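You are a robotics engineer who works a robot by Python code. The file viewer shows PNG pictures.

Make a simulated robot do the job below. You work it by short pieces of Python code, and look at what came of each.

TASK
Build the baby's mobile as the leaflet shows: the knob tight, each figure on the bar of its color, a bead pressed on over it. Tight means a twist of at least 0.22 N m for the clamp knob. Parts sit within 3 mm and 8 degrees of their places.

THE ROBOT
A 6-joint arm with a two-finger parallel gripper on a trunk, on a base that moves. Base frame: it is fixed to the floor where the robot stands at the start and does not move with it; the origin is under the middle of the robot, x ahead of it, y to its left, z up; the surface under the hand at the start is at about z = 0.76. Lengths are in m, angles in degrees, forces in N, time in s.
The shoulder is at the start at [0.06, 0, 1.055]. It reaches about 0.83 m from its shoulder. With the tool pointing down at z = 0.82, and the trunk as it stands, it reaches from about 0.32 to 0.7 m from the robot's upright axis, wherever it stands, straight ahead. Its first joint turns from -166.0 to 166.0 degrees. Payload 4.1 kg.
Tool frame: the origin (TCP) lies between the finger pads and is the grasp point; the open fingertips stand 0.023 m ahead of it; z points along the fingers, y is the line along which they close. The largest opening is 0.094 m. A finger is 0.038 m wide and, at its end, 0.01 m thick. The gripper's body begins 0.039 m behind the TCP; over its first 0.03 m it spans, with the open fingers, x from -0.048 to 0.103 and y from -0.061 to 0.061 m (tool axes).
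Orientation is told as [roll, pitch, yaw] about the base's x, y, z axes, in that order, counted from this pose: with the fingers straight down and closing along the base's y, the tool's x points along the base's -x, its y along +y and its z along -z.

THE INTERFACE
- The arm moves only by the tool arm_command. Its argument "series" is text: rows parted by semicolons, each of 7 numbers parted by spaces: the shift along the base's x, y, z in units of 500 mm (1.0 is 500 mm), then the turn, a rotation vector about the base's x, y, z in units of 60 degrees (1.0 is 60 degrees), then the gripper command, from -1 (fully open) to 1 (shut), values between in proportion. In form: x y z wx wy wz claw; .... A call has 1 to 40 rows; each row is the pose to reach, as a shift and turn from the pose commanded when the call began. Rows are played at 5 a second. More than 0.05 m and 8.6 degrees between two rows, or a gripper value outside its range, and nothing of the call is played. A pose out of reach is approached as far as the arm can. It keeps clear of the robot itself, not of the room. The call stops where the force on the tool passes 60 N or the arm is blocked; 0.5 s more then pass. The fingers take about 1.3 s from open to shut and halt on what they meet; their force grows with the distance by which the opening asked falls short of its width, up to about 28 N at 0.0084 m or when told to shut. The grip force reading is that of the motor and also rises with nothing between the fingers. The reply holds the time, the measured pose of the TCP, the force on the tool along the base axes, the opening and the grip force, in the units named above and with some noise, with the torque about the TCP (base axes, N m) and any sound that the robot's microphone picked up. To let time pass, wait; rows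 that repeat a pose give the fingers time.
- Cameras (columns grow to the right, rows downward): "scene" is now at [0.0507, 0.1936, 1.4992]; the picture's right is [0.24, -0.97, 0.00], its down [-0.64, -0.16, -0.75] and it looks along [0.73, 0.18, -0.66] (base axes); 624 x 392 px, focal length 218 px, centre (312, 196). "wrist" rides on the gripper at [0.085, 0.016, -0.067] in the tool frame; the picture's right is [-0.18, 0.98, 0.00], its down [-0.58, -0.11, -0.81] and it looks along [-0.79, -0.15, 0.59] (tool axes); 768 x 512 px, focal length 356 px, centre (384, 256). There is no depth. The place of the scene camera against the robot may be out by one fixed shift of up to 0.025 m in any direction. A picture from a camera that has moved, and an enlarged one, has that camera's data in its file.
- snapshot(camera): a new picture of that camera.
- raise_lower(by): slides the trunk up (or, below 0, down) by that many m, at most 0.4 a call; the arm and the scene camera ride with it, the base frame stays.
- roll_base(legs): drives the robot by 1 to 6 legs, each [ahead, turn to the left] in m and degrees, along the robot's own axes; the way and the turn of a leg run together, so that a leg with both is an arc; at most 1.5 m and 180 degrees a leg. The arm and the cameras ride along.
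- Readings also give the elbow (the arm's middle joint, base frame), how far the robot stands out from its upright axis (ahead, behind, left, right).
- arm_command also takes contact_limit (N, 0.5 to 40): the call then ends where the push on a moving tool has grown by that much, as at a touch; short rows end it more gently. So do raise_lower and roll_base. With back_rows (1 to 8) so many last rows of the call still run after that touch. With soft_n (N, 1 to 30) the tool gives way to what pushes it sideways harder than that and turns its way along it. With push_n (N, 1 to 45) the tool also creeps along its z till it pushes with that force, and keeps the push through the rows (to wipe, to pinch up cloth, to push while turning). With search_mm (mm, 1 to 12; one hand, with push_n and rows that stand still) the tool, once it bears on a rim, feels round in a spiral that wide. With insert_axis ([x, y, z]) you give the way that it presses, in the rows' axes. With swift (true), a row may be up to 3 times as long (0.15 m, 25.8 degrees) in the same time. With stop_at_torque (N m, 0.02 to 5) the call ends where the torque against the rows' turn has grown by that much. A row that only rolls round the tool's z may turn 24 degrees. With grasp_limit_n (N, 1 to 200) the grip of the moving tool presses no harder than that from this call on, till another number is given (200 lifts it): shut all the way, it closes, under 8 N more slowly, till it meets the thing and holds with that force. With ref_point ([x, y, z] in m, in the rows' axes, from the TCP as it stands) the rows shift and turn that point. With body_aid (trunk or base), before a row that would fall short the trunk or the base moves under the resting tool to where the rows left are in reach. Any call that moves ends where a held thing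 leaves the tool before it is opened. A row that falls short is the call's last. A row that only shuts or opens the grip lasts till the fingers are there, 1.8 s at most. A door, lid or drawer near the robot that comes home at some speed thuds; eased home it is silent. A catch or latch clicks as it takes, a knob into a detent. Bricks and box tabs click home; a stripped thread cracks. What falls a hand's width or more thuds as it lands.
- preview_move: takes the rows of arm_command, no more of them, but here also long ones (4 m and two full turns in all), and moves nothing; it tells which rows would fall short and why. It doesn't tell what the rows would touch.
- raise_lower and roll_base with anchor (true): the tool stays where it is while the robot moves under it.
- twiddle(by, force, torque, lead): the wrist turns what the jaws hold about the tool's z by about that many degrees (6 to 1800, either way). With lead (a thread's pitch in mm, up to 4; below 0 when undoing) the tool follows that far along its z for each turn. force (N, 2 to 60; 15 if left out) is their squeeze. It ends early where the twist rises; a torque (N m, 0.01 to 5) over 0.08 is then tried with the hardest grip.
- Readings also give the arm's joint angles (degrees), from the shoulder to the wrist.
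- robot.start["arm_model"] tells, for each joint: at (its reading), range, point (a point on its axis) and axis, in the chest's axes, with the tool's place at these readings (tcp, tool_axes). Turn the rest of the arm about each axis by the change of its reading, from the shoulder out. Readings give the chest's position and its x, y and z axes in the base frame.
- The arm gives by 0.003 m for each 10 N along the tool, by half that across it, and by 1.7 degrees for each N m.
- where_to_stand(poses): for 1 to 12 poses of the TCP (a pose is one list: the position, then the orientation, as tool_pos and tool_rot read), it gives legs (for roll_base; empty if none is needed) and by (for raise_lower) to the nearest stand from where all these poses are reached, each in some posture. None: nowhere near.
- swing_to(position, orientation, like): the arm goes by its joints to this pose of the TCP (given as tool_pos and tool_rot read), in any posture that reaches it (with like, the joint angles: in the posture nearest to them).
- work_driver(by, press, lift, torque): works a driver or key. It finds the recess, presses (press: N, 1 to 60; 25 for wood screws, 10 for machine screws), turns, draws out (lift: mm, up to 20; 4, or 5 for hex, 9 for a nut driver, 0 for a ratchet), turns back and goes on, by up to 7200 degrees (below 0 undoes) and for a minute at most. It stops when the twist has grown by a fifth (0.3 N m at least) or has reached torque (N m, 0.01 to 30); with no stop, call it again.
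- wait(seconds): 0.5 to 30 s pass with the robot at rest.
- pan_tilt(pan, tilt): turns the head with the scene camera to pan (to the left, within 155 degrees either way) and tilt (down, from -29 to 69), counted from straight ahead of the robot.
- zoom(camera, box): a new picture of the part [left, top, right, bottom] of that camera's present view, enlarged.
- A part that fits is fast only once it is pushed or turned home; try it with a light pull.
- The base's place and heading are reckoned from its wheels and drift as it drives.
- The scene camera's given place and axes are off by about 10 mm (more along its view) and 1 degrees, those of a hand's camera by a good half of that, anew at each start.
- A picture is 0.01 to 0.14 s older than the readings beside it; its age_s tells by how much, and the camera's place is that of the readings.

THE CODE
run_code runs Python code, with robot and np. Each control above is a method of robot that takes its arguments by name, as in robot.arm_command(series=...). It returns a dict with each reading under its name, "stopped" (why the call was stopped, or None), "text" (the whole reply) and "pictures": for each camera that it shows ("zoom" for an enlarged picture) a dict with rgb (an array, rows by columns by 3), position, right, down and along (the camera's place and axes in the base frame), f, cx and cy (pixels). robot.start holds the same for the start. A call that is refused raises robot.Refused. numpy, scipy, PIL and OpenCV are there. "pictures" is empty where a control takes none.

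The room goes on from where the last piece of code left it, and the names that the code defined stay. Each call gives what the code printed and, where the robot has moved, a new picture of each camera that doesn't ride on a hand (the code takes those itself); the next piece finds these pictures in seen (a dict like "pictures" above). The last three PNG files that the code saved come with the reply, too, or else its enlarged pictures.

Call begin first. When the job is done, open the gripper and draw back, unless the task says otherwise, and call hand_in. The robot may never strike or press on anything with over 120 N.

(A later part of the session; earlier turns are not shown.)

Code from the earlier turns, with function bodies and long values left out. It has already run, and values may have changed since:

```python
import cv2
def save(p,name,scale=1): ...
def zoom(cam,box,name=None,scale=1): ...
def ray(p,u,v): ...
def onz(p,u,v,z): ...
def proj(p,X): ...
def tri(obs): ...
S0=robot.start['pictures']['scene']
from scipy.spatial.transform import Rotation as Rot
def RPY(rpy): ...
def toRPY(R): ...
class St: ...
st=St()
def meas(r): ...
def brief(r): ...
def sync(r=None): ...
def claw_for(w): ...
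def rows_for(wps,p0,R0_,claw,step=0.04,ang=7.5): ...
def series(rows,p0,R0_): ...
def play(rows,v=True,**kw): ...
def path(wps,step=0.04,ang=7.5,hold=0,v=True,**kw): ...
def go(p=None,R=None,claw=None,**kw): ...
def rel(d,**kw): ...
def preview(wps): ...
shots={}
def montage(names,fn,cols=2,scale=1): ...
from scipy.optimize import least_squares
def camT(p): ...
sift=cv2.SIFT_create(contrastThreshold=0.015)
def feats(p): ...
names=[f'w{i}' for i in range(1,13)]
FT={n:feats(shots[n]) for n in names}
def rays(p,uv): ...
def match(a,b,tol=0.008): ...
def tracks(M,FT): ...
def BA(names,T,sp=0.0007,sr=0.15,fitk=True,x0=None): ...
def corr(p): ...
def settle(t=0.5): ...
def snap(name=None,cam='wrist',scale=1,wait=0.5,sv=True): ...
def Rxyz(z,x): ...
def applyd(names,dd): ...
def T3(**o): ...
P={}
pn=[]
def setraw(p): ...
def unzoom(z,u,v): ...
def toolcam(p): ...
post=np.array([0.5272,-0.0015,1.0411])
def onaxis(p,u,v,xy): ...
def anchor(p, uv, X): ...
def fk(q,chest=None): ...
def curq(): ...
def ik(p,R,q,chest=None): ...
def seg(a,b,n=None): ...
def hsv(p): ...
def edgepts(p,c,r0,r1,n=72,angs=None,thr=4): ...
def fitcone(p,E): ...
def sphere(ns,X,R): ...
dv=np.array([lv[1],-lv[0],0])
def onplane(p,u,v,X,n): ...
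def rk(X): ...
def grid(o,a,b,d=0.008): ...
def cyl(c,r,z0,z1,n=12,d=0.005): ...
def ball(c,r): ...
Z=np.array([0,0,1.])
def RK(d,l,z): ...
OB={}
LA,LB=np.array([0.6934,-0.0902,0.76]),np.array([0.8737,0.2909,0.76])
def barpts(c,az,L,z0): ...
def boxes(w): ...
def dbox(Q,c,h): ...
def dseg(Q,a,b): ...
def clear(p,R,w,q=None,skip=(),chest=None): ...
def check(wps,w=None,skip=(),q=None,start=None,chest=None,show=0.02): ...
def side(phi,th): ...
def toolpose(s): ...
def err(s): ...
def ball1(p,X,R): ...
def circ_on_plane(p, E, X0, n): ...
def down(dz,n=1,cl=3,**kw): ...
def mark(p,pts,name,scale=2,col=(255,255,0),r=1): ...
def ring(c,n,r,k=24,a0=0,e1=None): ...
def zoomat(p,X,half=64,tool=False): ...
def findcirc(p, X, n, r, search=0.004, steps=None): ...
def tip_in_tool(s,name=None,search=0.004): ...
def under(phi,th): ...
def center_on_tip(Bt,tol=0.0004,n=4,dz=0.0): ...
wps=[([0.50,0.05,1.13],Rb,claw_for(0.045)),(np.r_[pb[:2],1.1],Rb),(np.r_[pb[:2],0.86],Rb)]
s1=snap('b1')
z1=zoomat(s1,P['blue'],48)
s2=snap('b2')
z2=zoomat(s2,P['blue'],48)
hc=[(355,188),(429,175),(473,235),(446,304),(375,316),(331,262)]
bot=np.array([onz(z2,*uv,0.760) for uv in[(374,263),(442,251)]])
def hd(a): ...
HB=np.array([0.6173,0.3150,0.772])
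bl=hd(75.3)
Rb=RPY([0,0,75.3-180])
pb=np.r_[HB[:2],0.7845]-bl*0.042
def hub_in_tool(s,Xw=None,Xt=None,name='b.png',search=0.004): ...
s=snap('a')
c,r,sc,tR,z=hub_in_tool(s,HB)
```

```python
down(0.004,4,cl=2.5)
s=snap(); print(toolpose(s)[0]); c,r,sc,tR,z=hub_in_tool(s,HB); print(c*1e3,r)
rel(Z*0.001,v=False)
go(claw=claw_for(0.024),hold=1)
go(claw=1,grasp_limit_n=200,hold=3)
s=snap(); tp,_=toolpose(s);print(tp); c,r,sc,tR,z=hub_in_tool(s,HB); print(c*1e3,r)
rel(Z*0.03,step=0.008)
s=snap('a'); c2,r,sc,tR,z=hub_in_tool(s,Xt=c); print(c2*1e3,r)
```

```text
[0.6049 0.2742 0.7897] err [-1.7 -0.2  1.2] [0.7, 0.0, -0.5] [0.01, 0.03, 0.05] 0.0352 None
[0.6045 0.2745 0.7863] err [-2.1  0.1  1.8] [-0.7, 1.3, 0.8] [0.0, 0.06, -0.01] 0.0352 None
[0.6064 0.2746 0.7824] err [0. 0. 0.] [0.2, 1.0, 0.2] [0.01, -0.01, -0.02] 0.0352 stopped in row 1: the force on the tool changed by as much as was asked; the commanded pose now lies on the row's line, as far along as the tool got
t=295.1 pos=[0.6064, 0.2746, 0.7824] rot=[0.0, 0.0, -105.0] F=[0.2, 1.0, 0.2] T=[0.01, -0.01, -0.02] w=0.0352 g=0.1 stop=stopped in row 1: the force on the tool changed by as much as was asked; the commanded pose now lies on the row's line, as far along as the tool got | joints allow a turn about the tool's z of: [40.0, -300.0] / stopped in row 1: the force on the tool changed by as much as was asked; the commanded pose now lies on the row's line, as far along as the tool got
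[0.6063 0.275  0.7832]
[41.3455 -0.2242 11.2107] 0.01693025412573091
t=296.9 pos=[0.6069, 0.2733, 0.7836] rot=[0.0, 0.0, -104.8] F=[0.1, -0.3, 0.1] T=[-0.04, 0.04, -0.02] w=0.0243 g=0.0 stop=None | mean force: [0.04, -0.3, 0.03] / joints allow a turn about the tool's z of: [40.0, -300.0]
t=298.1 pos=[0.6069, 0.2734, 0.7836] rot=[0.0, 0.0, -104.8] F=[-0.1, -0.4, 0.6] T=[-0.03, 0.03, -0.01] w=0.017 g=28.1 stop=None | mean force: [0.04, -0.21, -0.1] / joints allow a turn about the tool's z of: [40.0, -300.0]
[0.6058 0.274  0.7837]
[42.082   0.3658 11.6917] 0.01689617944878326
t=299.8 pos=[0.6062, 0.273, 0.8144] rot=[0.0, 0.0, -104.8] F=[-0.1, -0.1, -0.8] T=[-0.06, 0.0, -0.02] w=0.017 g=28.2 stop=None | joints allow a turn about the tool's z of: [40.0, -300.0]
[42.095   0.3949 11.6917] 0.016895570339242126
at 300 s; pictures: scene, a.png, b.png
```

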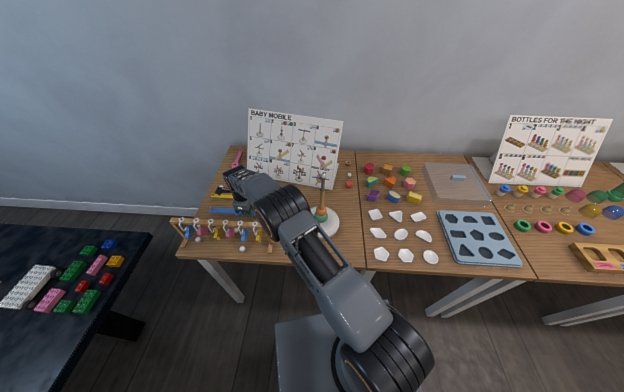

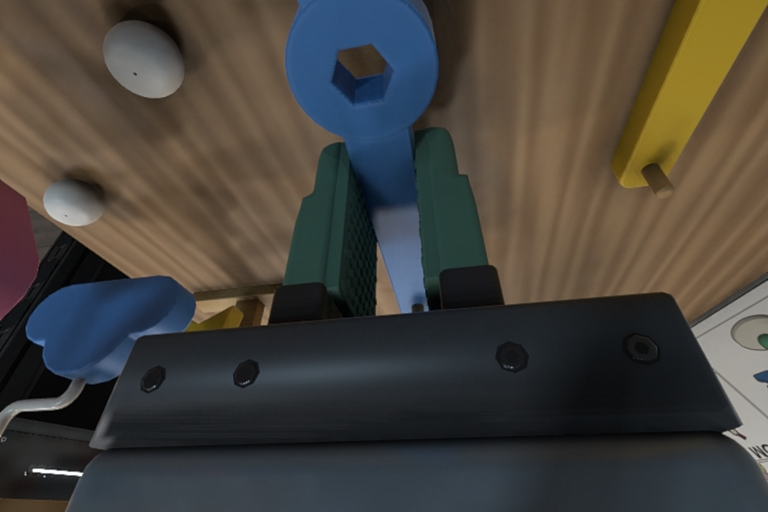

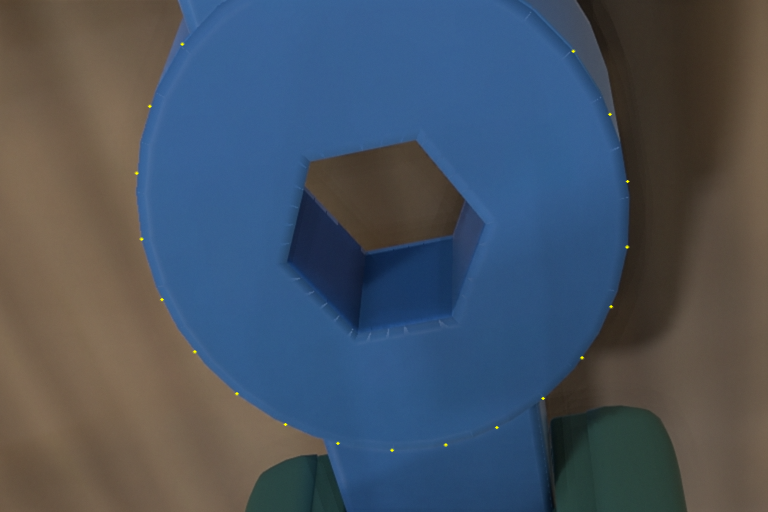

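```python
del OB['blue']
Q=np.array([onplane(z,*uv,c2,np.array([0,0,1.])) for uv in[(306,161),(416,141),(485,224),(452,313),(358,332),(288,261)]]);Ht=Q.mean(0);print(Ht*1e3,np.linalg.norm(Q-Ht,axis=1)*1e3,np.degrees(np.arctan2(*(Q-Ht)[:,1::-1].T)))
Rp=RPY([0,0,-105])
wps=[(np.r_[st.p[:2]+[0.0,-0.02],0.95],Rb),([0.585,0.22,1.10],Rp),(post+Z*0.05-Rp@Ht,Rp)]
check(wps+[(np.r_[post[:2],0.971]-Rp@Ht,Rp)])
path(wps,step=0.03)
go(post+Z*0.018-Rp@Ht,step=0.008)
s=snap('a'); z=toolcam(zoomat(s,Ht,80,True)); tp,tR=toolpose(s); mark(z,ring(tR.T@(post-tp),np.array([0,0,1.]),0.003),'b.png',1);print(err(s))
```

```text
[42.1559  0.3694 11.6917] [7.2389 6.9898 7.0862 6.984  7.0508 6.9921] [ -31.8016   30.6233   90.448   148.4749 -150.3179  -90.2689]
[0.606 0.255 0.95 ] q [-25.  54.  56.   0.  70. 130.] err 0.0000 jump 2 {}
[0.585 0.22  1.1  ] q [-23.  41.  54.   0.  86. 128.] err 0.0000 jump 2 {}
[ 0.516 -0.042  1.103] q [  5.  17.  90.   0.  73. 100.] err 0.0000 jump 4 {}
[ 0.516 -0.042  0.983] q [  5.  24. 101.   0.  55. 100.] err 0.0000 jump 2 {'post': (9, 'body')}
t=305.0 pos=[0.5163, -0.0443, 1.1036] rot=[0.2, 0.0, -104.9] F=[-0.7, -0.6, 0.1] T=[-0.05, 0.02, -0.01] w=0.017 g=27.8 stop=None | joints allow a turn about the tool's z of: [70.0, -270.0]
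t=306.2 pos=[0.5154, -0.0421, 1.0716] rot=[0.1, 0.0, -104.9] F=[-0.1, -0.5, 0.1] T=[-0.04, 0.01, 0.02] w=0.017 g=28.2 stop=None | joints allow a turn about the tool's z of: [70.0, -270.0]
[-0.25 -0.52  1.28  0.04 -0.09  0.14]
at 307 s; pictures: scene, a.png, b.png
```

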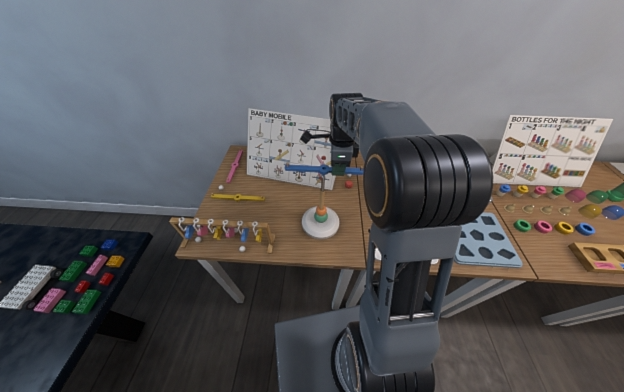

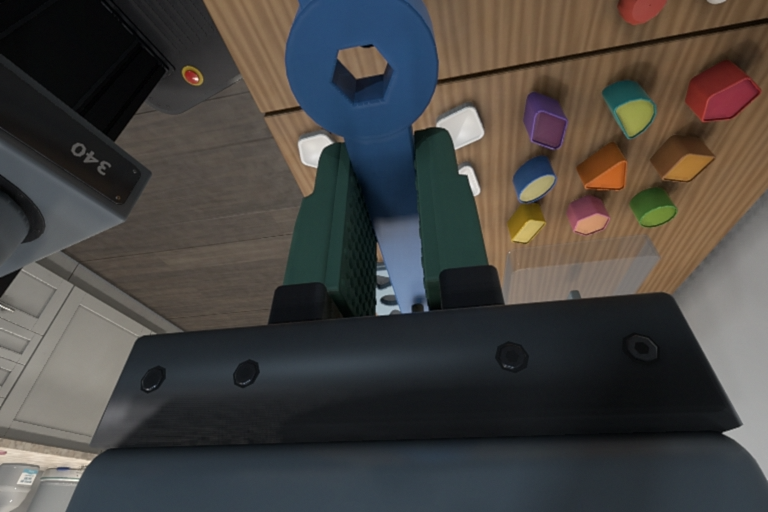

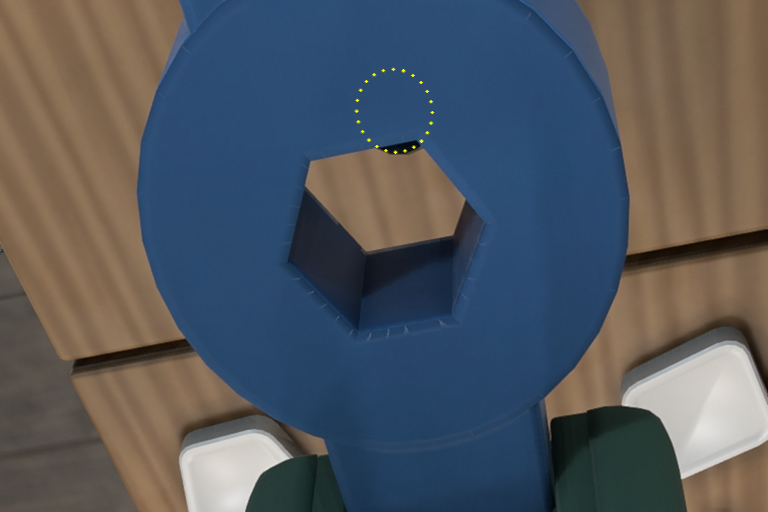

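```python
down(0.006,3)
print(center_on_tip(Ht,tol=0.00035,n=5)); print(st.last['tool_pos'])
```

```text
[ 0.5151 -0.043   1.0662] err [-0.8 -0.9  1.4] [0.8, -0.6, -0.3] [0.0, 0.02, 0.0] 0.017 None
[ 0.5149 -0.0431  1.0615] err [-1.  -1.   2.7] [0.8, -0.5, -0.9] [-0.04, 0.0, -0.01] 0.017 None
[ 0.515  -0.0434  1.0532] err [-0.9 -1.3  0.4] [0.9, 0.3, -0.7] [-0.04, 0.03, -0.02] 0.017 None
tip off [ 0.44 -0.   -0.76] 2.94 3.98
tip off [ 0.45 -0.   -0.76] 2.94 4.11
tip off [-0.7  -0.05 -1.02] 2.97 3.78
tip off [ 0.62  1.08 -0.09] 2.95 3.94
tip off [ 0.34 -0.12 -0.31] 2.94 4.03
False
[0.5157, -0.0427, 1.0535]
at 313 s; pictures: scene, b.png
```

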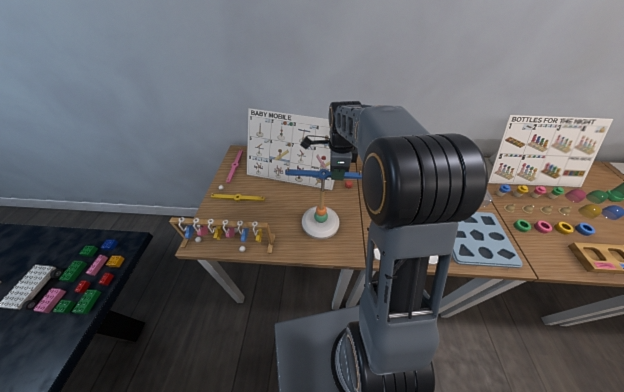

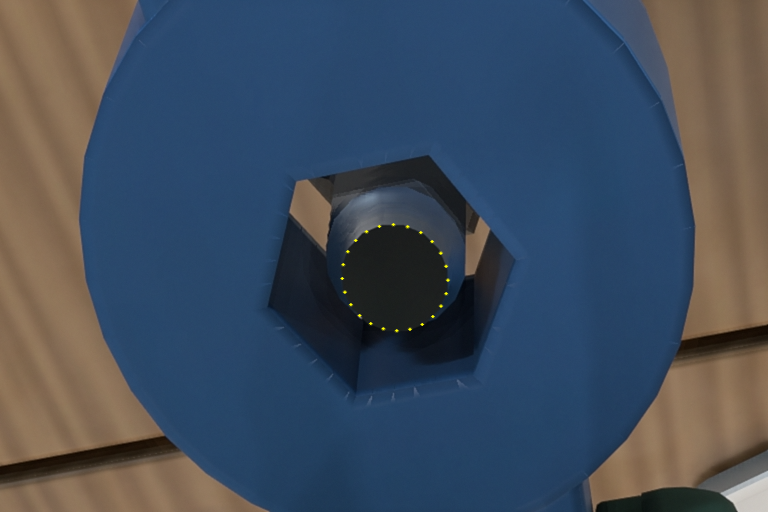

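```python
ok=down(0.004,4,cl=5)
s=snap('a');c,r,sc,tR=tip_in_tool(s,'b.png'); print(tR@(c-Ht)*1e3,r,sc)
```

```text
[ 0.5156 -0.0435  1.0486] err [-1.1 -2.  -0.2] [-0.4, 0.1, -0.1] [-0.03, -0.03, -0.02] 0.017 None
[ 0.514  -0.0426  1.0437] err [-2.7 -1.1 -1.1] [-0.1, -0.2, -1.2] [0.02, 0.02, -0.02] 0.017 None
[ 0.5159 -0.0426  1.0409] err [-0.8 -1.1  0.1] [0.1, -1.8, 0.4] [-0.04, 0.04, -0.02] 0.017 None
[ 0.5157 -0.0421  1.0368] err [-1.  -0.6  0. ] [-0.8, 0.6, -0.7] [0.0, 0.04, 0.0] 0.017 None
[-0.3412 -0.7132 15.2626] 0.002950653375392031 4.721115
at 316 s; pictures: scene, a.png, b.png
```

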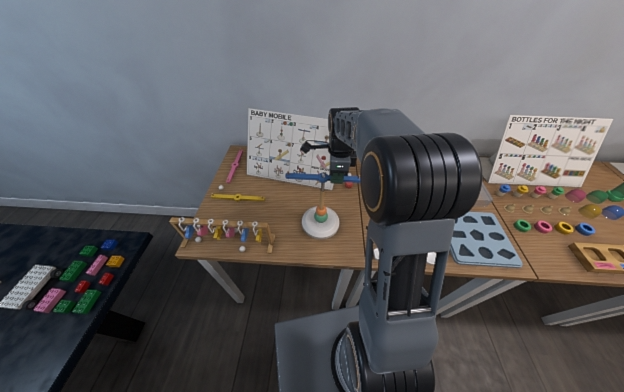

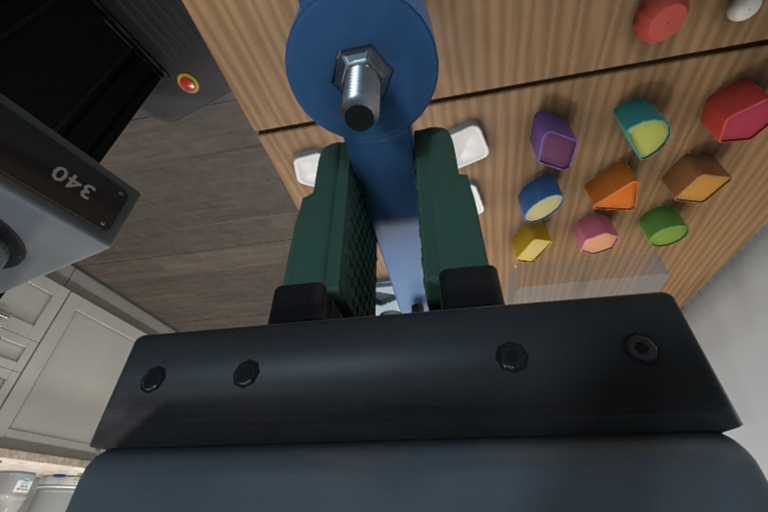

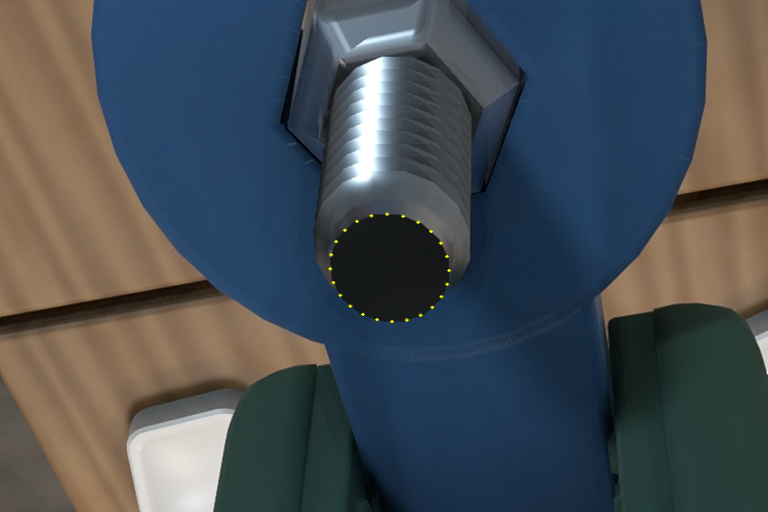

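```python
rel([-0.0005,-0.0005,-0.004],v=False)
ok=down(0.0088,5,cl=5)
if ok: down(0.004,4,cl=5)
s=snap('a');print(toolpose(s)[0])
```

```text
[ 0.516  -0.0423  1.0255] err [-0.2 -0.3  1.5] [2.9, -0.1, 0.0] [-0.02, -0.04, -0.07] 0.017 None
[ 0.5163 -0.0426  1.0155] err [ 0.1 -0.6  0.3] [2.2, -0.5, 0.6] [0.0, -0.02, -0.09] 0.017 None
[ 0.517  -0.0423  1.0062] err [ 0.8 -0.3 -0.2] [2.5, -1.4, 0.7] [-0.01, -0.03, -0.11] 0.017 None
[ 0.5153 -0.0431  0.9973] err [-0.9 -1.1 -0.3] [2.9, -0.8, 0.1] [0.01, -0.08, -0.14] 0.017 None
[ 0.5162 -0.0427  0.9881] err [-0.  -0.7 -0.7] [2.8, -0.7, 1.0] [0.01, -0.05, -0.09] 0.017 None
[ 0.5148 -0.0426  0.9853] err [-1.4 -0.6  0.5] [1.6, -0.8, 0.8] [0.02, -0.1, -0.12] 0.017 None
[ 0.5158 -0.0426  0.984 ] err [0. 0. 0.] [0.9, -0.6, 0.8] [0.0, -0.01, 0.0] 0.017 stopped in row 1: the force on the tool changed by as much as was asked; the commanded pose now lies on the row's line, as far along as the tool got
t=322.0 pos=[0.5158, -0.0426, 0.984] rot=[0.3, 0.2, -105.1] F=[0.9, -0.6, 0.8] T=[0.0, -0.01, 0.0] w=0.017 g=28.3 stop=stopped in row 1: the force on the tool changed by as much as was asked; the commanded pose now lies on the row's line, as far along as the tool got | joints allow a turn about the tool's z of: [70.0, -270.0] / stopped in row 1: the force on the tool changed by as much as was asked; the commanded pose now lies on the row's line, as far along as the tool got
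[ 0.5159 -0.0425  0.9839]
at 323 s; pictures: scene, a.png
```

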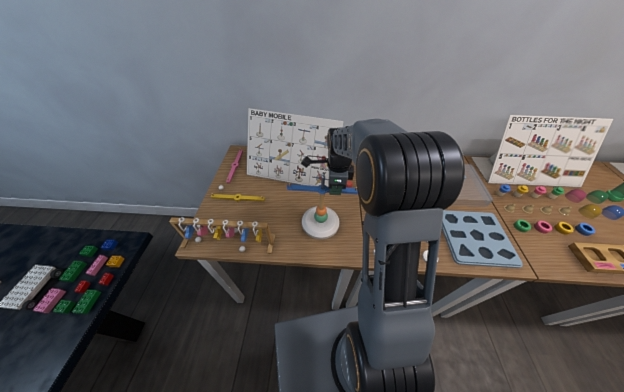

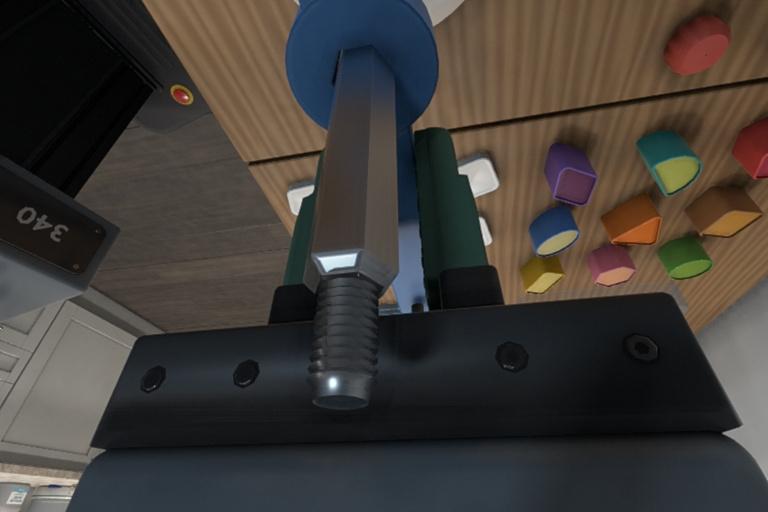

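```python
go(claw=claw_for(0.035),hold=2)
rel(Z*0.03-hd(75)*0.005,step=0.01); rel(Z*0.08,step=0.03)
OB['blueM']=barpts(post,75,0.111,0.9595)
s=snap('a'); c,r,sc,tR=tip_in_tool(s,'b.png'); tp,_=toolpose(s); print(tp+tR@c,r,sc)
SP=np.r_[P['sp1'][:2],0.767]; print(rk(SP))
offs=np.array([0.012,0,0.019])
for phi,th in((165,25),(165,20),(155,20),(165,15)):
    Ro=under(phi,th);po=SP-Ro@offs; print(phi,th)
    preview([(po+dv*0.04+Z*0.15,Ro),(po,Ro)])
    print(robot.where_to_stand(poses=[[*po,*toRPY(Ro)],[*(po+dv*0.04+Z*0.15),*toRPY(Ro)]])['text'])
```

```text
t=323.7 pos=[0.5149, -0.0421, 0.9843] rot=[0.1, 0.3, -105.0] F=[0.6, 0.4, 0.3] T=[-0.02, 0.0, 0.01] w=0.0349 g=0.1 stop=None | mean force: [0.9, -0.47, 0.03] / joints allow a turn about the tool's z of: [70.0, -270.0]
t=324.9 pos=[0.5153, -0.0464, 1.0125] rot=[0.1, 0.3, -105.0] F=[-0.8, -0.5, 0.1] T=[0.01, 0.01, 0.04] w=0.0349 g=0.0 stop=None | joints allow a turn about the tool's z of: [70.0, -270.0]
t=325.9 pos=[0.5145, -0.0451, 1.0951] rot=[0.1, 0.3, -105.0] F=[-0.2, -0.6, -0.1] T=[0.0, 0.01, 0.01] w=0.0349 g=0.1 stop=None | joints allow a turn about the tool's z of: [70.0, -270.0]
[ 0.5274 -0.0022  1.0411] 0.002716260499681985 2.5975668
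[0.0492 0.1982 0.767 ]
165 25
would fall short: row 1, 2 (row 1: joint 6 at its end (1 is at the shoulder); short by 0.225 m and 43.0 degrees; no clear posture reaches the last pose from here; it does with the base 0.2 m ahead and 0.0 to the left; with body_aid the robot looks for a place from which the rows are in reach)
legs: [[0.0, 56.3], [0.2704, 0.0], [0.0, -56.3]]
by: 0.0
165 20
would fall short: row 1, 2 (row 1: joint 6 at its end (1 is at the shoulder); short by 0.225 m and 42.0 degrees; no clear posture reaches the last pose from here; it does with the base 0.2 m ahead and 0.0 to the left; with body_aid the robot looks for a place from which the rows are in reach)
legs: [[0.0, 56.3], [0.2704, 0.0], [0.0, -56.3]]
by: 0.0
155 20
would fall short: row 1, 2 (row 1: joint 6 at its end (1 is at the shoulder); short by 0.244 m and 50.0 degrees; no clear posture reaches the last pose from here; it does with the base 0.2 m ahead and 0.0 to the left; with body_aid the robot looks for a place from which the rows are in reach)
legs: [[0.0, 56.3], [0.2704, 0.0], [0.0, -56.3]]
by: 0.0
165 15
would fall short: row 1, 2 (row 1: joint 6 at its end (1 is at the shoulder); short by 0.226 m and 42.0 degrees; no clear posture reaches the last pose from here; it does with the base 0.2 m ahead and 0.0 to the left; it does with the tool turned by [14.0, -26.0, -6.0] degrees about the base axes; with body_aid the robot looks for a place from which the rows are in reach)
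legs: [[0.0, 56.3], [0.2704, 0.0], [0.0, -56.3]]
by: 0.0
at 326 s; pictures: scene, a.png, b.png
```

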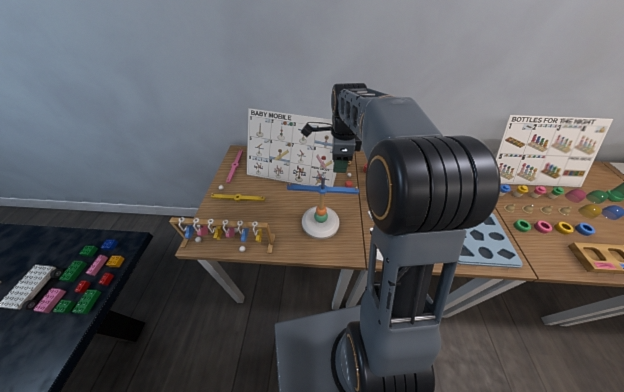

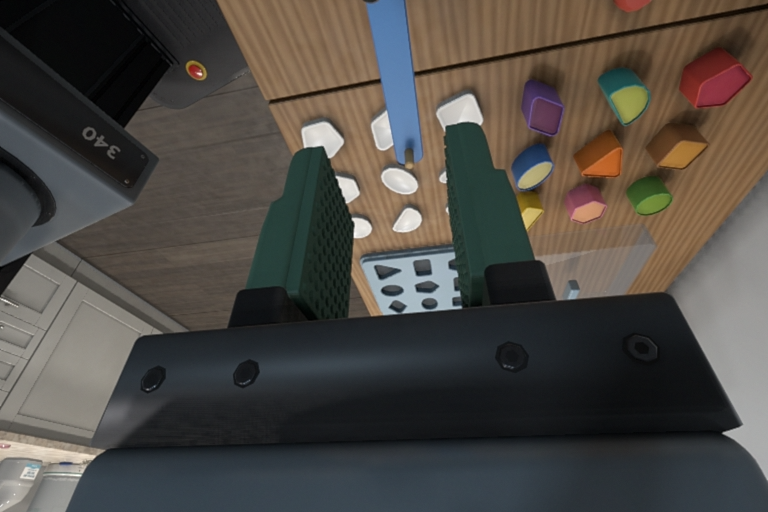

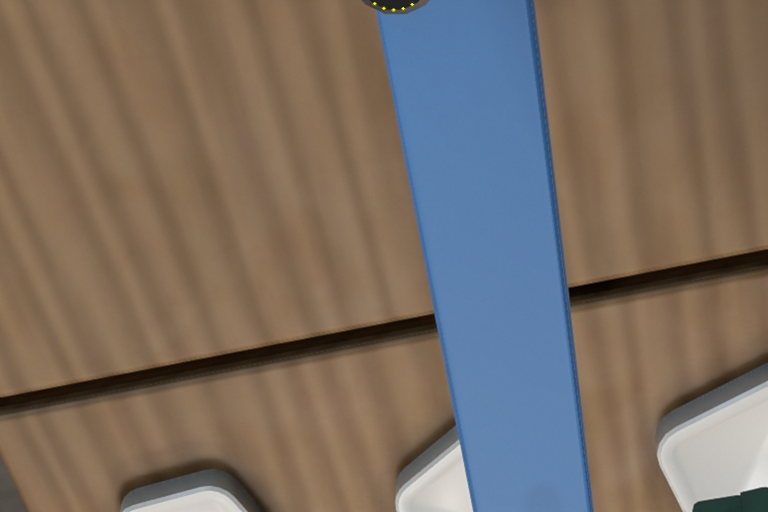

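```python
path([([0.47,-0.1,1.15],RPY([0,0,-60])),([0.33,-0.25,1.15],RPY([0,0,-30]))])
st.last=robot.pan_tilt(pan=10,tilt=60); sA=snap('sA','scene',2)
st.last=robot.pan_tilt(pan=70,tilt=60); sB=snap('sB','scene',2)
print(st.last['stands out'])
```

```text
t=329.5 pos=[0.329, -0.2531, 1.1487] rot=[-0.1, -0.1, -29.6] F=[0.1, 0.3, -0.1] T=[-0.01, 0.01, 0.01] w=0.0349 g=0.0 stop=None | joints allow a turn about the tool's z of: [180.0, -150.0]
[0.382, 0.255, 0.28, 0.309]
at 333 s; pictures: scene, sA.png, sB.png
```

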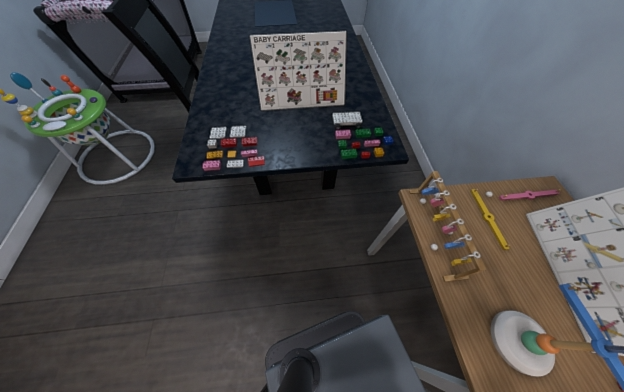

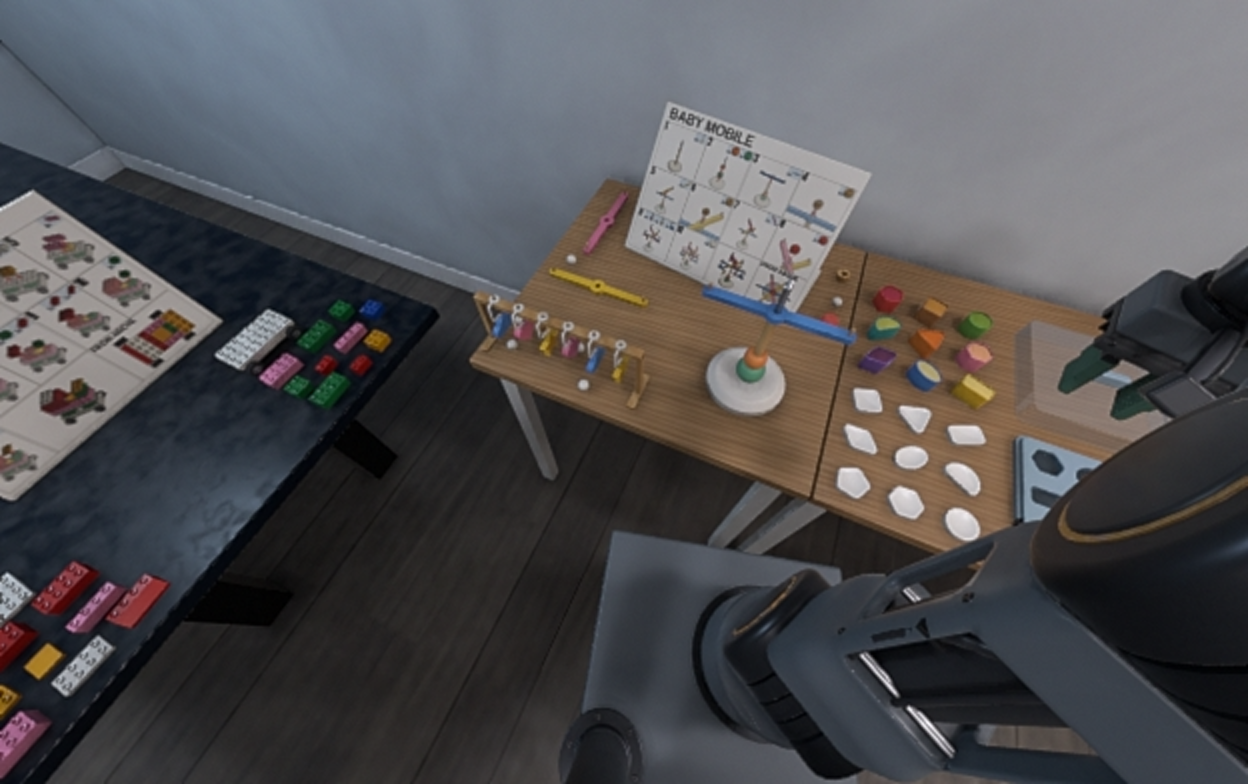

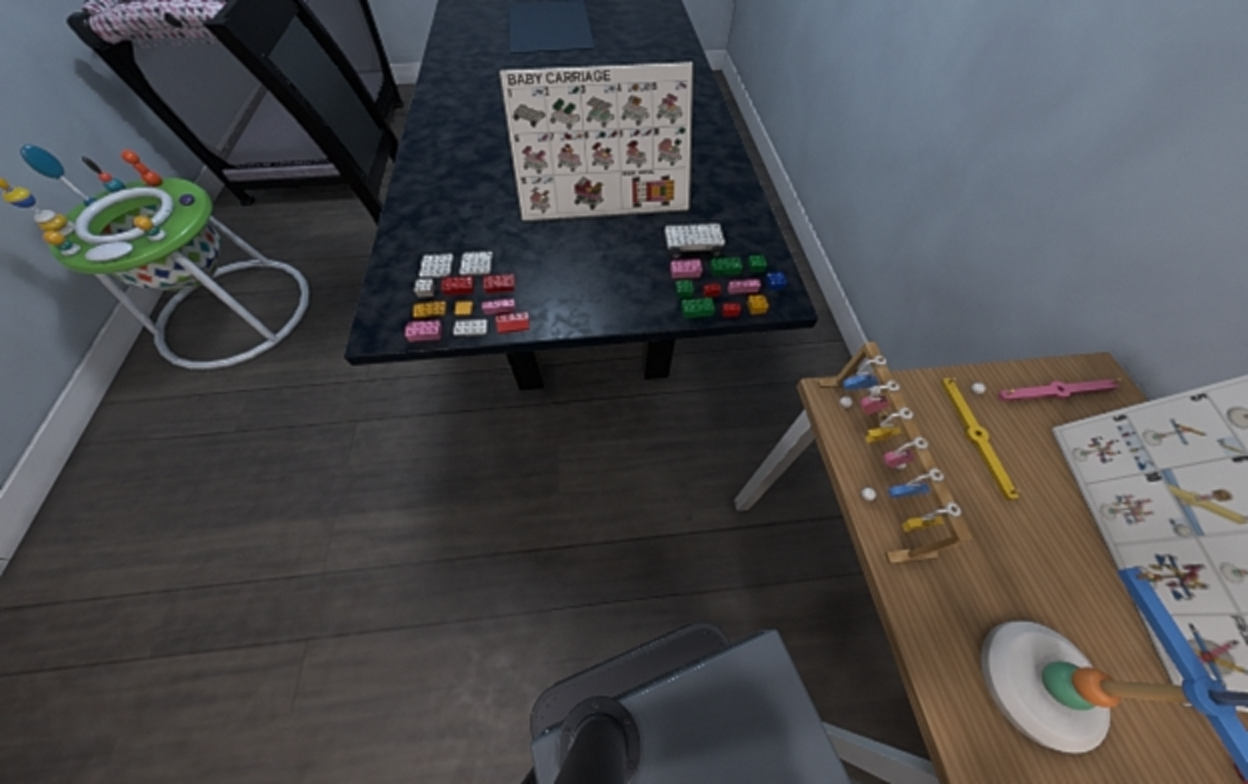

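```python
obs=[(sA,(790,281),post),(sA,(571,259),np.r_[P['b5'][:2],0.769]),(sA,(838,301),np.r_[P['b6'][:2],0.769]),(sA,(583,385),np.r_[P['b3'][:2],0.769]),(sA,(512,344),np.r_[P['b4'][:2],0.769]),(sA,(597,286),np.r_[P['yellow'][:2],0.772]),(sA,(620,344),P['rackpin1']),(sA,(494,298),P['rackpin6']),(sA,(609,220),np.r_[P['pink'][:2],0.772]),
(sB,(979,388),np.r_[P['b5'][:2],0.769]),(sB,(868,494),np.r_[P['b3'][:2],0.769]),(sB,(846,402),np.r_[P['b4'][:2],0.769]),(sB,(978,433),np.r_[P['yellow'][:2],0.772]),(sB,(955,511),P['rackpin1']),(sB,(881,360),P['rackpin6']),(sB,(1060,389),np.r_[P['pink'][:2],0.772])]
def scorr(p,x,head=0):
    q=dict(p);Rc,c=camT(p);R=Rc@Rot.from_rotvec(x[:3]).as_matrix()
    q['position']=c+Rc@x[3:6]+Rot.from_euler('z',head,degrees=True).as_matrix()@x[6:9];q['right'],q['down'],q['along']=R.T;return q
f=lambda x:np.r_[np.concatenate([proj(scorr(p,x),X)-np.array(uv)/2 for p,uv,X in obs]),x[3:6]*30,x[6:9]*15]
sol=least_squares(f,np.zeros(9));SX=sol.x;print(np.degrees(SX[:3]),SX[3:],np.abs(sol.fun[:-6]).mean())
a,b=scorr(sA,SX),scorr(sB,SX)
dT=hd(-15);lT=hd(75)
def TB(X): return np.array([X@dT,X@lT,X[2]]).round(3)
for n,p,uv,zz in[('table FL',a,(473,360),0.76),('table FL',b,(800,380),0.76),('table FR',a,(812,492),0.76),('table BR',a,(864,252),0.76),('table BL',a,(611,180),0.76),('leg L',a,(548,482),0),('leg L',b,(742,512),0),('black c1',a,(437,312),0.76),('black c1',b,(815,319),0.76),('black c2',b,(346,355),0.76),('black leg',b,(530,390),0),('black leg',b,(657,380),0),('base corner',b,(712,626),0.25)]:
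    X=onz(p,uv[0]/2,uv[1]/2,zz);print(n,X,TB(X))
print('plate corner',tri([(a,612/2,531/2),(b,775/2,630/2)]))
for zz in(0.7,0.75,0.8,0.85,0.9): print(zz,onz(a,612/2,531/2,zz),onz(a,840/2,567/2,zz))
for k in('sp1','yellow','pink','b1','b2','b3','b4','b5','b6','knob'): print(k,TB(P[k]))
print('post',TB(post),'sp2',TB(np.array([0.8485,-0.2163,0.77])),TB(LA),TB(LB))
```

```text
[-0.2557  0.5111  0.3814] [ 0.0159 -0.017   0.0023  0.0066 -0.0079  0.0259] 0.35504058277988904
table FL [0.4896 0.5413 0.76  ] [0.333 0.65  0.76 ]
table FL [0.4846 0.5471 0.76  ] [0.326 0.654 0.76 ]
table FR [ 0.3249 -0.1258  0.76  ] [ 0.346 -0.037  0.76 ]
table BR [ 0.9437 -0.2764  0.76  ] [ 0.983 -0.023  0.76 ]
table BL [1.111  0.3697 0.76  ] [0.977 0.645 0.76 ]
leg L [0.4897 0.4996 0.    ] [0.344 0.609 0.   ]
leg L [0.5159 0.4651 0.    ] [0.378 0.583 0.   ]
black c1 [0.5966 0.6601 0.76  ] [0.405 0.792 0.76 ]
black c1 [0.5982 0.6693 0.76  ] [0.405 0.801 0.76 ]
black c2 [-0.3533  0.9226  0.76  ] [-0.58  0.8   0.76]
black leg [-0.0422  1.1875  0.    ] [-0.348  1.136  0.   ]
black leg [0.4475 1.0547 0.    ] [0.159 1.135 0.   ]
base corner [0.2215 0.2011 0.25  ] [0.162 0.252 0.25 ]
plate corner (array([0.1756, 0.1953, 0.8932]), [np.float64(0.00013237410877999843), np.float64(0.0001323741087799257)])
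0.7 [0.2158 0.2064 0.7   ] [ 0.2212 -0.1904  0.7   ]
0.75 [0.2054 0.2035 0.75  ] [ 0.2105 -0.1684  0.75  ]
0.8 [0.1951 0.2007 0.8   ] [ 0.1998 -0.1464  0.8   ]
0.85 [0.1847 0.1978 0.85  ] [ 0.1891 -0.1243  0.85  ]
0.9 [0.1743 0.195  0.9   ] [ 0.1784 -0.1023  0.9   ]
sp1 [0.45  0.551 0.767]
yellow [0.613 0.505 0.769]
pink [0.818 0.58  0.771]
b1 [0.445 0.465 0.768]
b2 [0.458 0.613 0.768]
b3 [0.368 0.416 0.77 ]
b4 [0.394 0.592 0.769]
b5 [0.661 0.596 0.77 ]
b6 [0.787 0.009 0.771]
knob [0.719 0.014 0.777]
post [0.51  0.135 1.041] sp2 [0.876 0.011 0.77 ] [0.693 0.092 0.76 ] [0.769 0.507 0.76 ]
at 333 s; pictures: none, as the robot has not moved
```

```python
path([([0.2,-0.36,1.15],RPY([0,0,-60])),([0.03,-0.40,1.15],RPY([0,0,-90]))]); print(st.last['stands out'])
path([([0.2,-0.36,1.15],RPY([0,0,-60])),([0.33,-0.2,1.17],RPY([0,0,-30]))])
st.last=robot.pan_tilt(pan=-10,tilt=60); sA=snap('sA','scene',2)
w=shots['w4'];print([onz(w,*uv,0.25) for uv in[(145,0),(215,60),(335,30),(355,0)]])
for zz in(0,): print(TB(onz(scorr(shots['s1'],SX),300,300,0)) if 0 else '')
```

```text
t=335.9 pos=[0.0313, -0.402, 1.1474] rot=[-0.4, -0.4, -89.8] F=[-0.5, -0.1, 0.2] T=[0.0, 0.01, 0.0] w=0.0349 g=0.1 stop=None | joints allow a turn about the tool's z of: [170.0, -160.0]
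[0.255, 0.255, 0.281, 0.449]
t=338.5 pos=[0.3306, -0.2012, 1.1692] rot=[-0.3, 0.1, -29.6] F=[-0.3, -0.3, -0.3] T=[0.0, 0.0, -0.02] w=0.0349 g=0.1 stop=None | joints allow a turn about the tool's z of: [170.0, -160.0]
[array([ 0.1379, -0.2135,  0.25  ]), array([ 0.2777, -0.0938,  0.25  ]), array([0.2685, 0.1998, 0.25  ]), array([0.2228, 0.254 , 0.25  ])]
at 341 s; pictures: scene, sA.png
```

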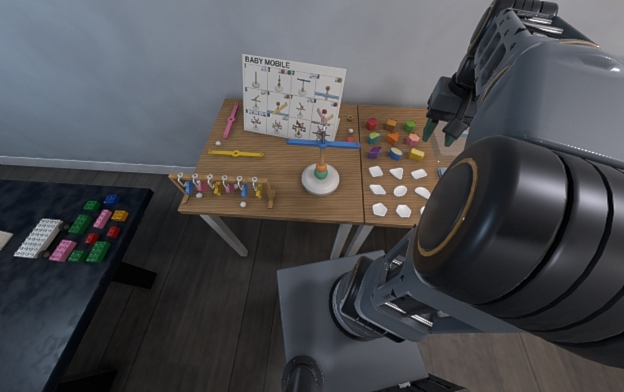

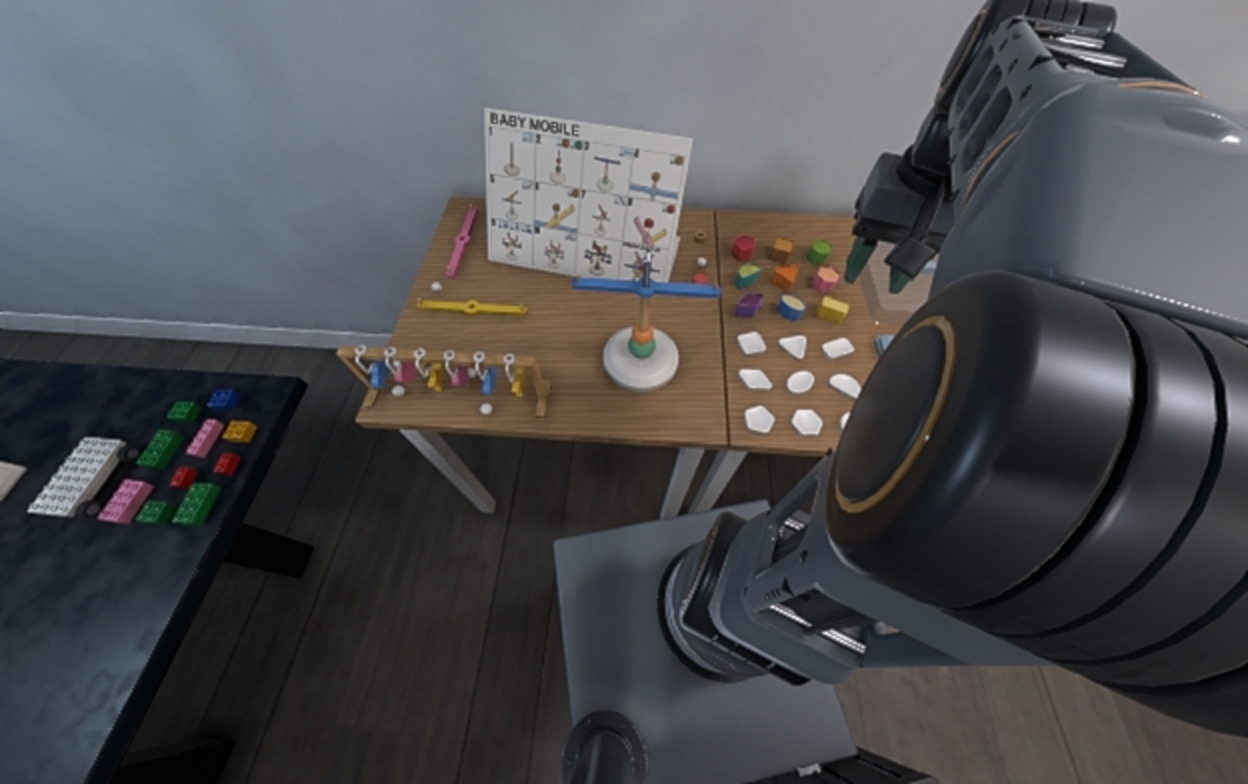

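```python
def TW(d,l,z=0): return dT*d+lT*l+Z*z
a=scorr(sA,SX); b=scorr(shots['sB'],SX); s0=scorr(S0,SX)
print('top right',TB(tri([(a,692/2,139/2),(s0,439,179.5)])[0]),'top left',TB(tri([(a,485/2,107/2),(s0,346,148)])[0]))
print('back foot',TB(onz(shots['w1'],372,236,0.76)),TB(onz(shots['p1'],67,120,0.76)))
def chest_at(d,l,h=0,z=1.054): return (TW(d,l,z),Rot.from_euler('z',h-15,degrees=True).as_matrix())
SP2=np.array([0.8485,-0.2163,0.768])
osp=np.array([-0.014,0,0.0185])
for (d,l) in((0.075,-0.05),(0.075,-0.12)):
  for phi,th in((25,50),(30,55),(35,55)):
    Rs=side(phi-15,th);ps=SP2-Rs@osp; print(d,l,phi,th)
    ch=chest_at(d,l)
    q,e=ik(ps+Z*0.1,Rs,[0,50,60,90,30,80],ch)
    check([(ps,Rs)],w=0.04,q=q,start=(ps+Z*0.1,Rs),chest=ch,skip=('sp2',),show=0.03)
```

```text
top right [0.943 0.057 0.964] top left [0.875 0.464 1.042]
back foot [0.883 0.061 0.76 ] [0.881 0.058 0.76 ]
0.075 -0.05 25 50
[ 0.843 -0.217  0.791] q [-0. 82. 43. 66. 21. 98.] err 0.0000 jump 2 {'table': (1, 'tip+'), 'b6': (7, 'motor'), 'leaflet': (24, 'body'), 'blueM': (27, 'fore0')}
0.075 -0.05 30 55
[ 0.842 -0.218  0.79 ] q [ 1. 83. 43. 82. 26. 79.] err 0.0000 jump 2 {'table': (1, 'tip+'), 'b6': (2, 'motor'), 'leaflet': (24, 'tip-')}
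0.075 -0.05 35 55
[ 0.842 -0.219  0.79 ] q [ 2. 85. 38. 76. 31. 83.] err 0.0000 jump 3 {'table': (1, 'tip+'), 'b6': (7, 'motor'), 'leaflet': (25, 'tip-')}
0.075 -0.12 25 50
[ 0.843 -0.217  0.791] q [ -7.  83.  40.  59.  16. 110.] err 0.0000 jump 2 {'table': (1, 'tip+'), 'b6': (7, 'motor'), 'leaflet': (24, 'body')}
0.075 -0.12 30 55
[ 0.842 -0.218  0.79 ] q [-5. 83. 42. 83. 20. 83.] err 0.0000 jump 2 {'table': (1, 'tip+'), 'b6': (2, 'motor'), 'leaflet': (24, 'tip-')}
0.075 -0.12 35 55
[ 0.842 -0.219  0.79 ] q [-4. 86. 37. 76. 26. 87.] err 0.0000 jump 3 {'table': (1, 'tip+'), 'b6': (7, 'motor'), 'leaflet': (25, 'tip-')}
at 341 s; pictures: none, as the robot has not moved
```

```python
for (d,l) in((0.075,0.0),(0.075,-0.03)):
  for phi,th in((30,48),(35,50),(40,50),(40,55),(45,55)):
    Rs=side(phi-15,th);ps=SP2-Rs@osp; print(d,l,phi,th)
    ch=chest_at(d,l)
    q,e=ik(ps+Z*0.1,Rs,[0,50,60,90,30,80],ch)
    check([(ps,Rs)],w=0.04,q=q,start=(ps+Z*0.1,Rs),chest=ch,skip=('sp2',),show=0.04)
```

```text
0.075 0.0 30 48
[ 0.844 -0.217  0.791] q [  5.  85.  34.  56.  31. 103.] err 0.0000 jump 3 {'table': (1, 'tip+'), 'blueM': (7, 'fore0'), 'b6': (10, 'motor'), 'leaflet': (24, 'tip-')}
0.075 0.0 35 50
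[ 0.844 -0.218  0.791] q [ 6. 88. 29. 59. 36. 98.] err 0.0000 jump 4 {'table': (1, 'tip+'), 'blueM': (5, 'fore0'), 'b6': (11, 'motor'), 'leaflet': (25, 'tip-')}
0.075 0.0 40 50
[ 0.844 -0.218  0.791] q [  7. 100.   7.  50.  47. 106.] err 0.0021 jump 13 {'blueM': (-3, 'fore0'), 'table': (1, 'tip+'), 'b6': (15, 'motor'), 'leaflet': (25, 'tip-')}
0.075 0.0 40 55
[ 0.842 -0.219  0.79 ] q [ 8. 93. 23. 65. 42. 90.] err 0.0000 jump 5 {'table': (1, 'tip+'), 'blueM': (6, 'fore0'), 'b6': (13, 'motor'), 'leaflet': (26, 'tip-')}
0.075 0.0 45 55
[ 0.842 -0.22   0.79 ] q [ 9. 95. 17. 62. 48. 91.] err 0.0254 jump 13 {'table': (1, 'tip+'), 'blueM': (7, 'fore0'), 'b6': (12, 'body'), 'leaflet': (27, 'tip-')}
0.075 -0.03 30 48
[ 0.844 -0.217  0.791] q [  3.  85.  36.  57.  29. 104.] err 0.0000 jump 3 {'table': (1, 'tip+'), 'b6': (10, 'motor'), 'blueM': (18, 'fore0'), 'leaflet': (24, 'tip-')}
0.075 -0.03 35 50
[ 0.844 -0.218  0.791] q [ 4. 87. 32. 60. 34. 98.] err 0.0000 jump 3 {'table': (1, 'tip+'), 'b6': (11, 'motor'), 'blueM': (19, 'fore0'), 'leaflet': (25, 'tip-')}
0.075 -0.03 40 50
[ 0.844 -0.218  0.791] q [  5.  93.  19.  54.  41. 102.] err 0.0000 jump 7 {'table': (1, 'tip+'), 'blueM': (13, 'fore0'), 'b6': (15, 'motor'), 'leaflet': (25, 'tip-')}
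0.075 -0.03 40 55
[ 0.842 -0.219  0.79 ] q [ 5. 90. 28. 68. 39. 88.] err 0.0000 jump 4 {'table': (1, 'tip+'), 'b6': (13, 'motor'), 'blueM': (23, 'fore0'), 'leaflet': (26, 'tip-')}
0.075 -0.03 45 55
[ 0.842 -0.22   0.79 ] q [ 6. 97. 14. 61. 46. 94.] err 0.0265 jump 9 {'table': (1, 'tip+'), 'b6': (12, 'body'), 'blueM': (19, 'fore0'), 'leaflet': (27, 'tip-')}
at 341 s; pictures: none, as the robot has not moved
```

```python
st.last=robot.pan_tilt(pan=155,tilt=55); s_=snap('sC','scene',1)
st.last=robot.pan_tilt(pan=-150,tilt=55)
```

```text
at 349 s; pictures: scene, sC.png
```

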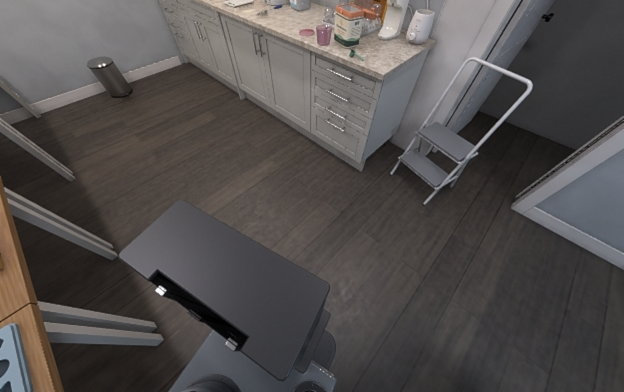

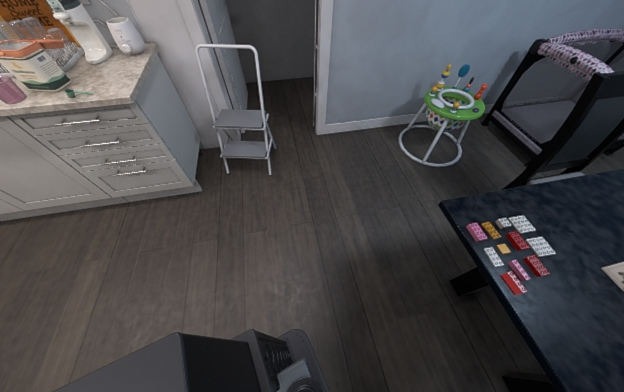

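```python
def feats2(p):
    g=cv2.cvtColor(p['rgb'],cv2.COLOR_RGB2GRAY); g=cv2.resize(g,None,fx=2,fy=2,interpolation=cv2.INTER_CUBIC)
    m=np.full((512,768),255,np.uint8); w=p.get('w',0.094)
    cv2.fillPoly(m,[np.array([(60,512),(85,440),(98,335),(118,292),(700,285),(755,295),(750,425),(768,470),(768,512)])],0)
    tc=toolcam(dict(p))
    for k,(c,h) in boxes(w).items():
        if k[:3] in('tip','fin'):
            pts=np.array([proj(tc,np.array(c)+(np.array(h)+0.003)*[a,b,cc]) for a in(-1,1) for b in(-1,1) for cc in(-1,1)])
            cv2.fillConvexPoly(m,cv2.convexHull(pts.astype(np.int32)),0)
    k,d=sift.detectAndCompute(g,cv2.resize(m,None,fx=2,fy=2,interpolation=cv2.INTER_NEAREST))
    return (np.array([x.pt for x in k])+0.25)/2,d
alln=names+pn+['g1','g2','g3']
for n in alln: corr(shots[n]); FT[n]=feats2(shots[n])
MM={}
for i,a_ in enumerate(alln):
    for b_ in alln[i+1:]:
        m=match(a_,b_,0.002)
        if len(m)>5: MM[a_,b_]=m
TA=[t for t in tracks(MM,FT) if len(t)>=2]
for n in alln: setraw(shots[n])
heA,ddA,XA,eA,piA=BA(alln,TA,fitk=False,sp=0.0006,sr=0.08)
for n in alln: corr(shots[n])
print(len(TA),np.degrees(heA[:3]),heA[3:6]*1e3,np.median(eA))
look={n:{tuple(np.round(u,1)):i for i,u in enumerate(FT[n][0])} for n in alln}
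MAPX=[];MAPD=[]
for k,t in enumerate(TA):
    if eA[piA==k].max()>0.8: continue
    D=np.array([ray(shots[n],*uv)[1] for n,uv in t])
    if np.degrees(np.arccos(np.clip((D@D.T).min(),-1,1)))<10: continue
    for n,uv in t: MAPX.append(XA[k]);MAPD.append(FT[n][1][look[n][uv]])
MAPX=np.array(MAPX);MAPD=np.array(MAPD);print(MAPX.shape)
st.last=robot.pan_tilt(pan=0,tilt=50)
r=robot.roll_base(legs=[[-0.06,0],[0,45],[-0.0745,0],[0,-60],[0.15,0]]);st.last=r;sync(r);print(r['text'])
print(TB(np.r_[r['robot x, y, heading'][:2],0]))
```

```text
3166 [-0.0214 -0.184  -0.0969] [-2.3372  2.4068  3.4036] 0.19845288071557887
(4262, 3)
time_s: 359.1
tool_pos: [0.3009, -0.3728, 1.1691]
tool_rot: [-0.1, 0.2, -45.3]
contact_force: [0.2, 0.3, -0.4]
wrist_torque: [0.03, 0.0, 0.03]
width: 0.0349
grip_force: 0.2
joint angles: [36.5, -6.8, 0.0, 106.6, -0.1, 80.3, -6.8]
elbow: [0.097, -0.108, 1.3683]
trunk travel left (down, up): [-0.484, 0.106]
robot x, y, heading: [0.0405, -0.0898, -15.6]
stands out: [0.384, 0.255, 0.276, 0.268]
chest position: [0.0367, -0.0912, 1.0523]
chest axes: [[0.9634, -0.2679, -0.0005], [0.2679, 0.9634, 0.0], [0.0005, -0.0001, 1.0]]
head pan, tilt: [-0.1, 50.0]
[ 0.062 -0.076  0.   ]
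at 359 s; pictures: scene
```

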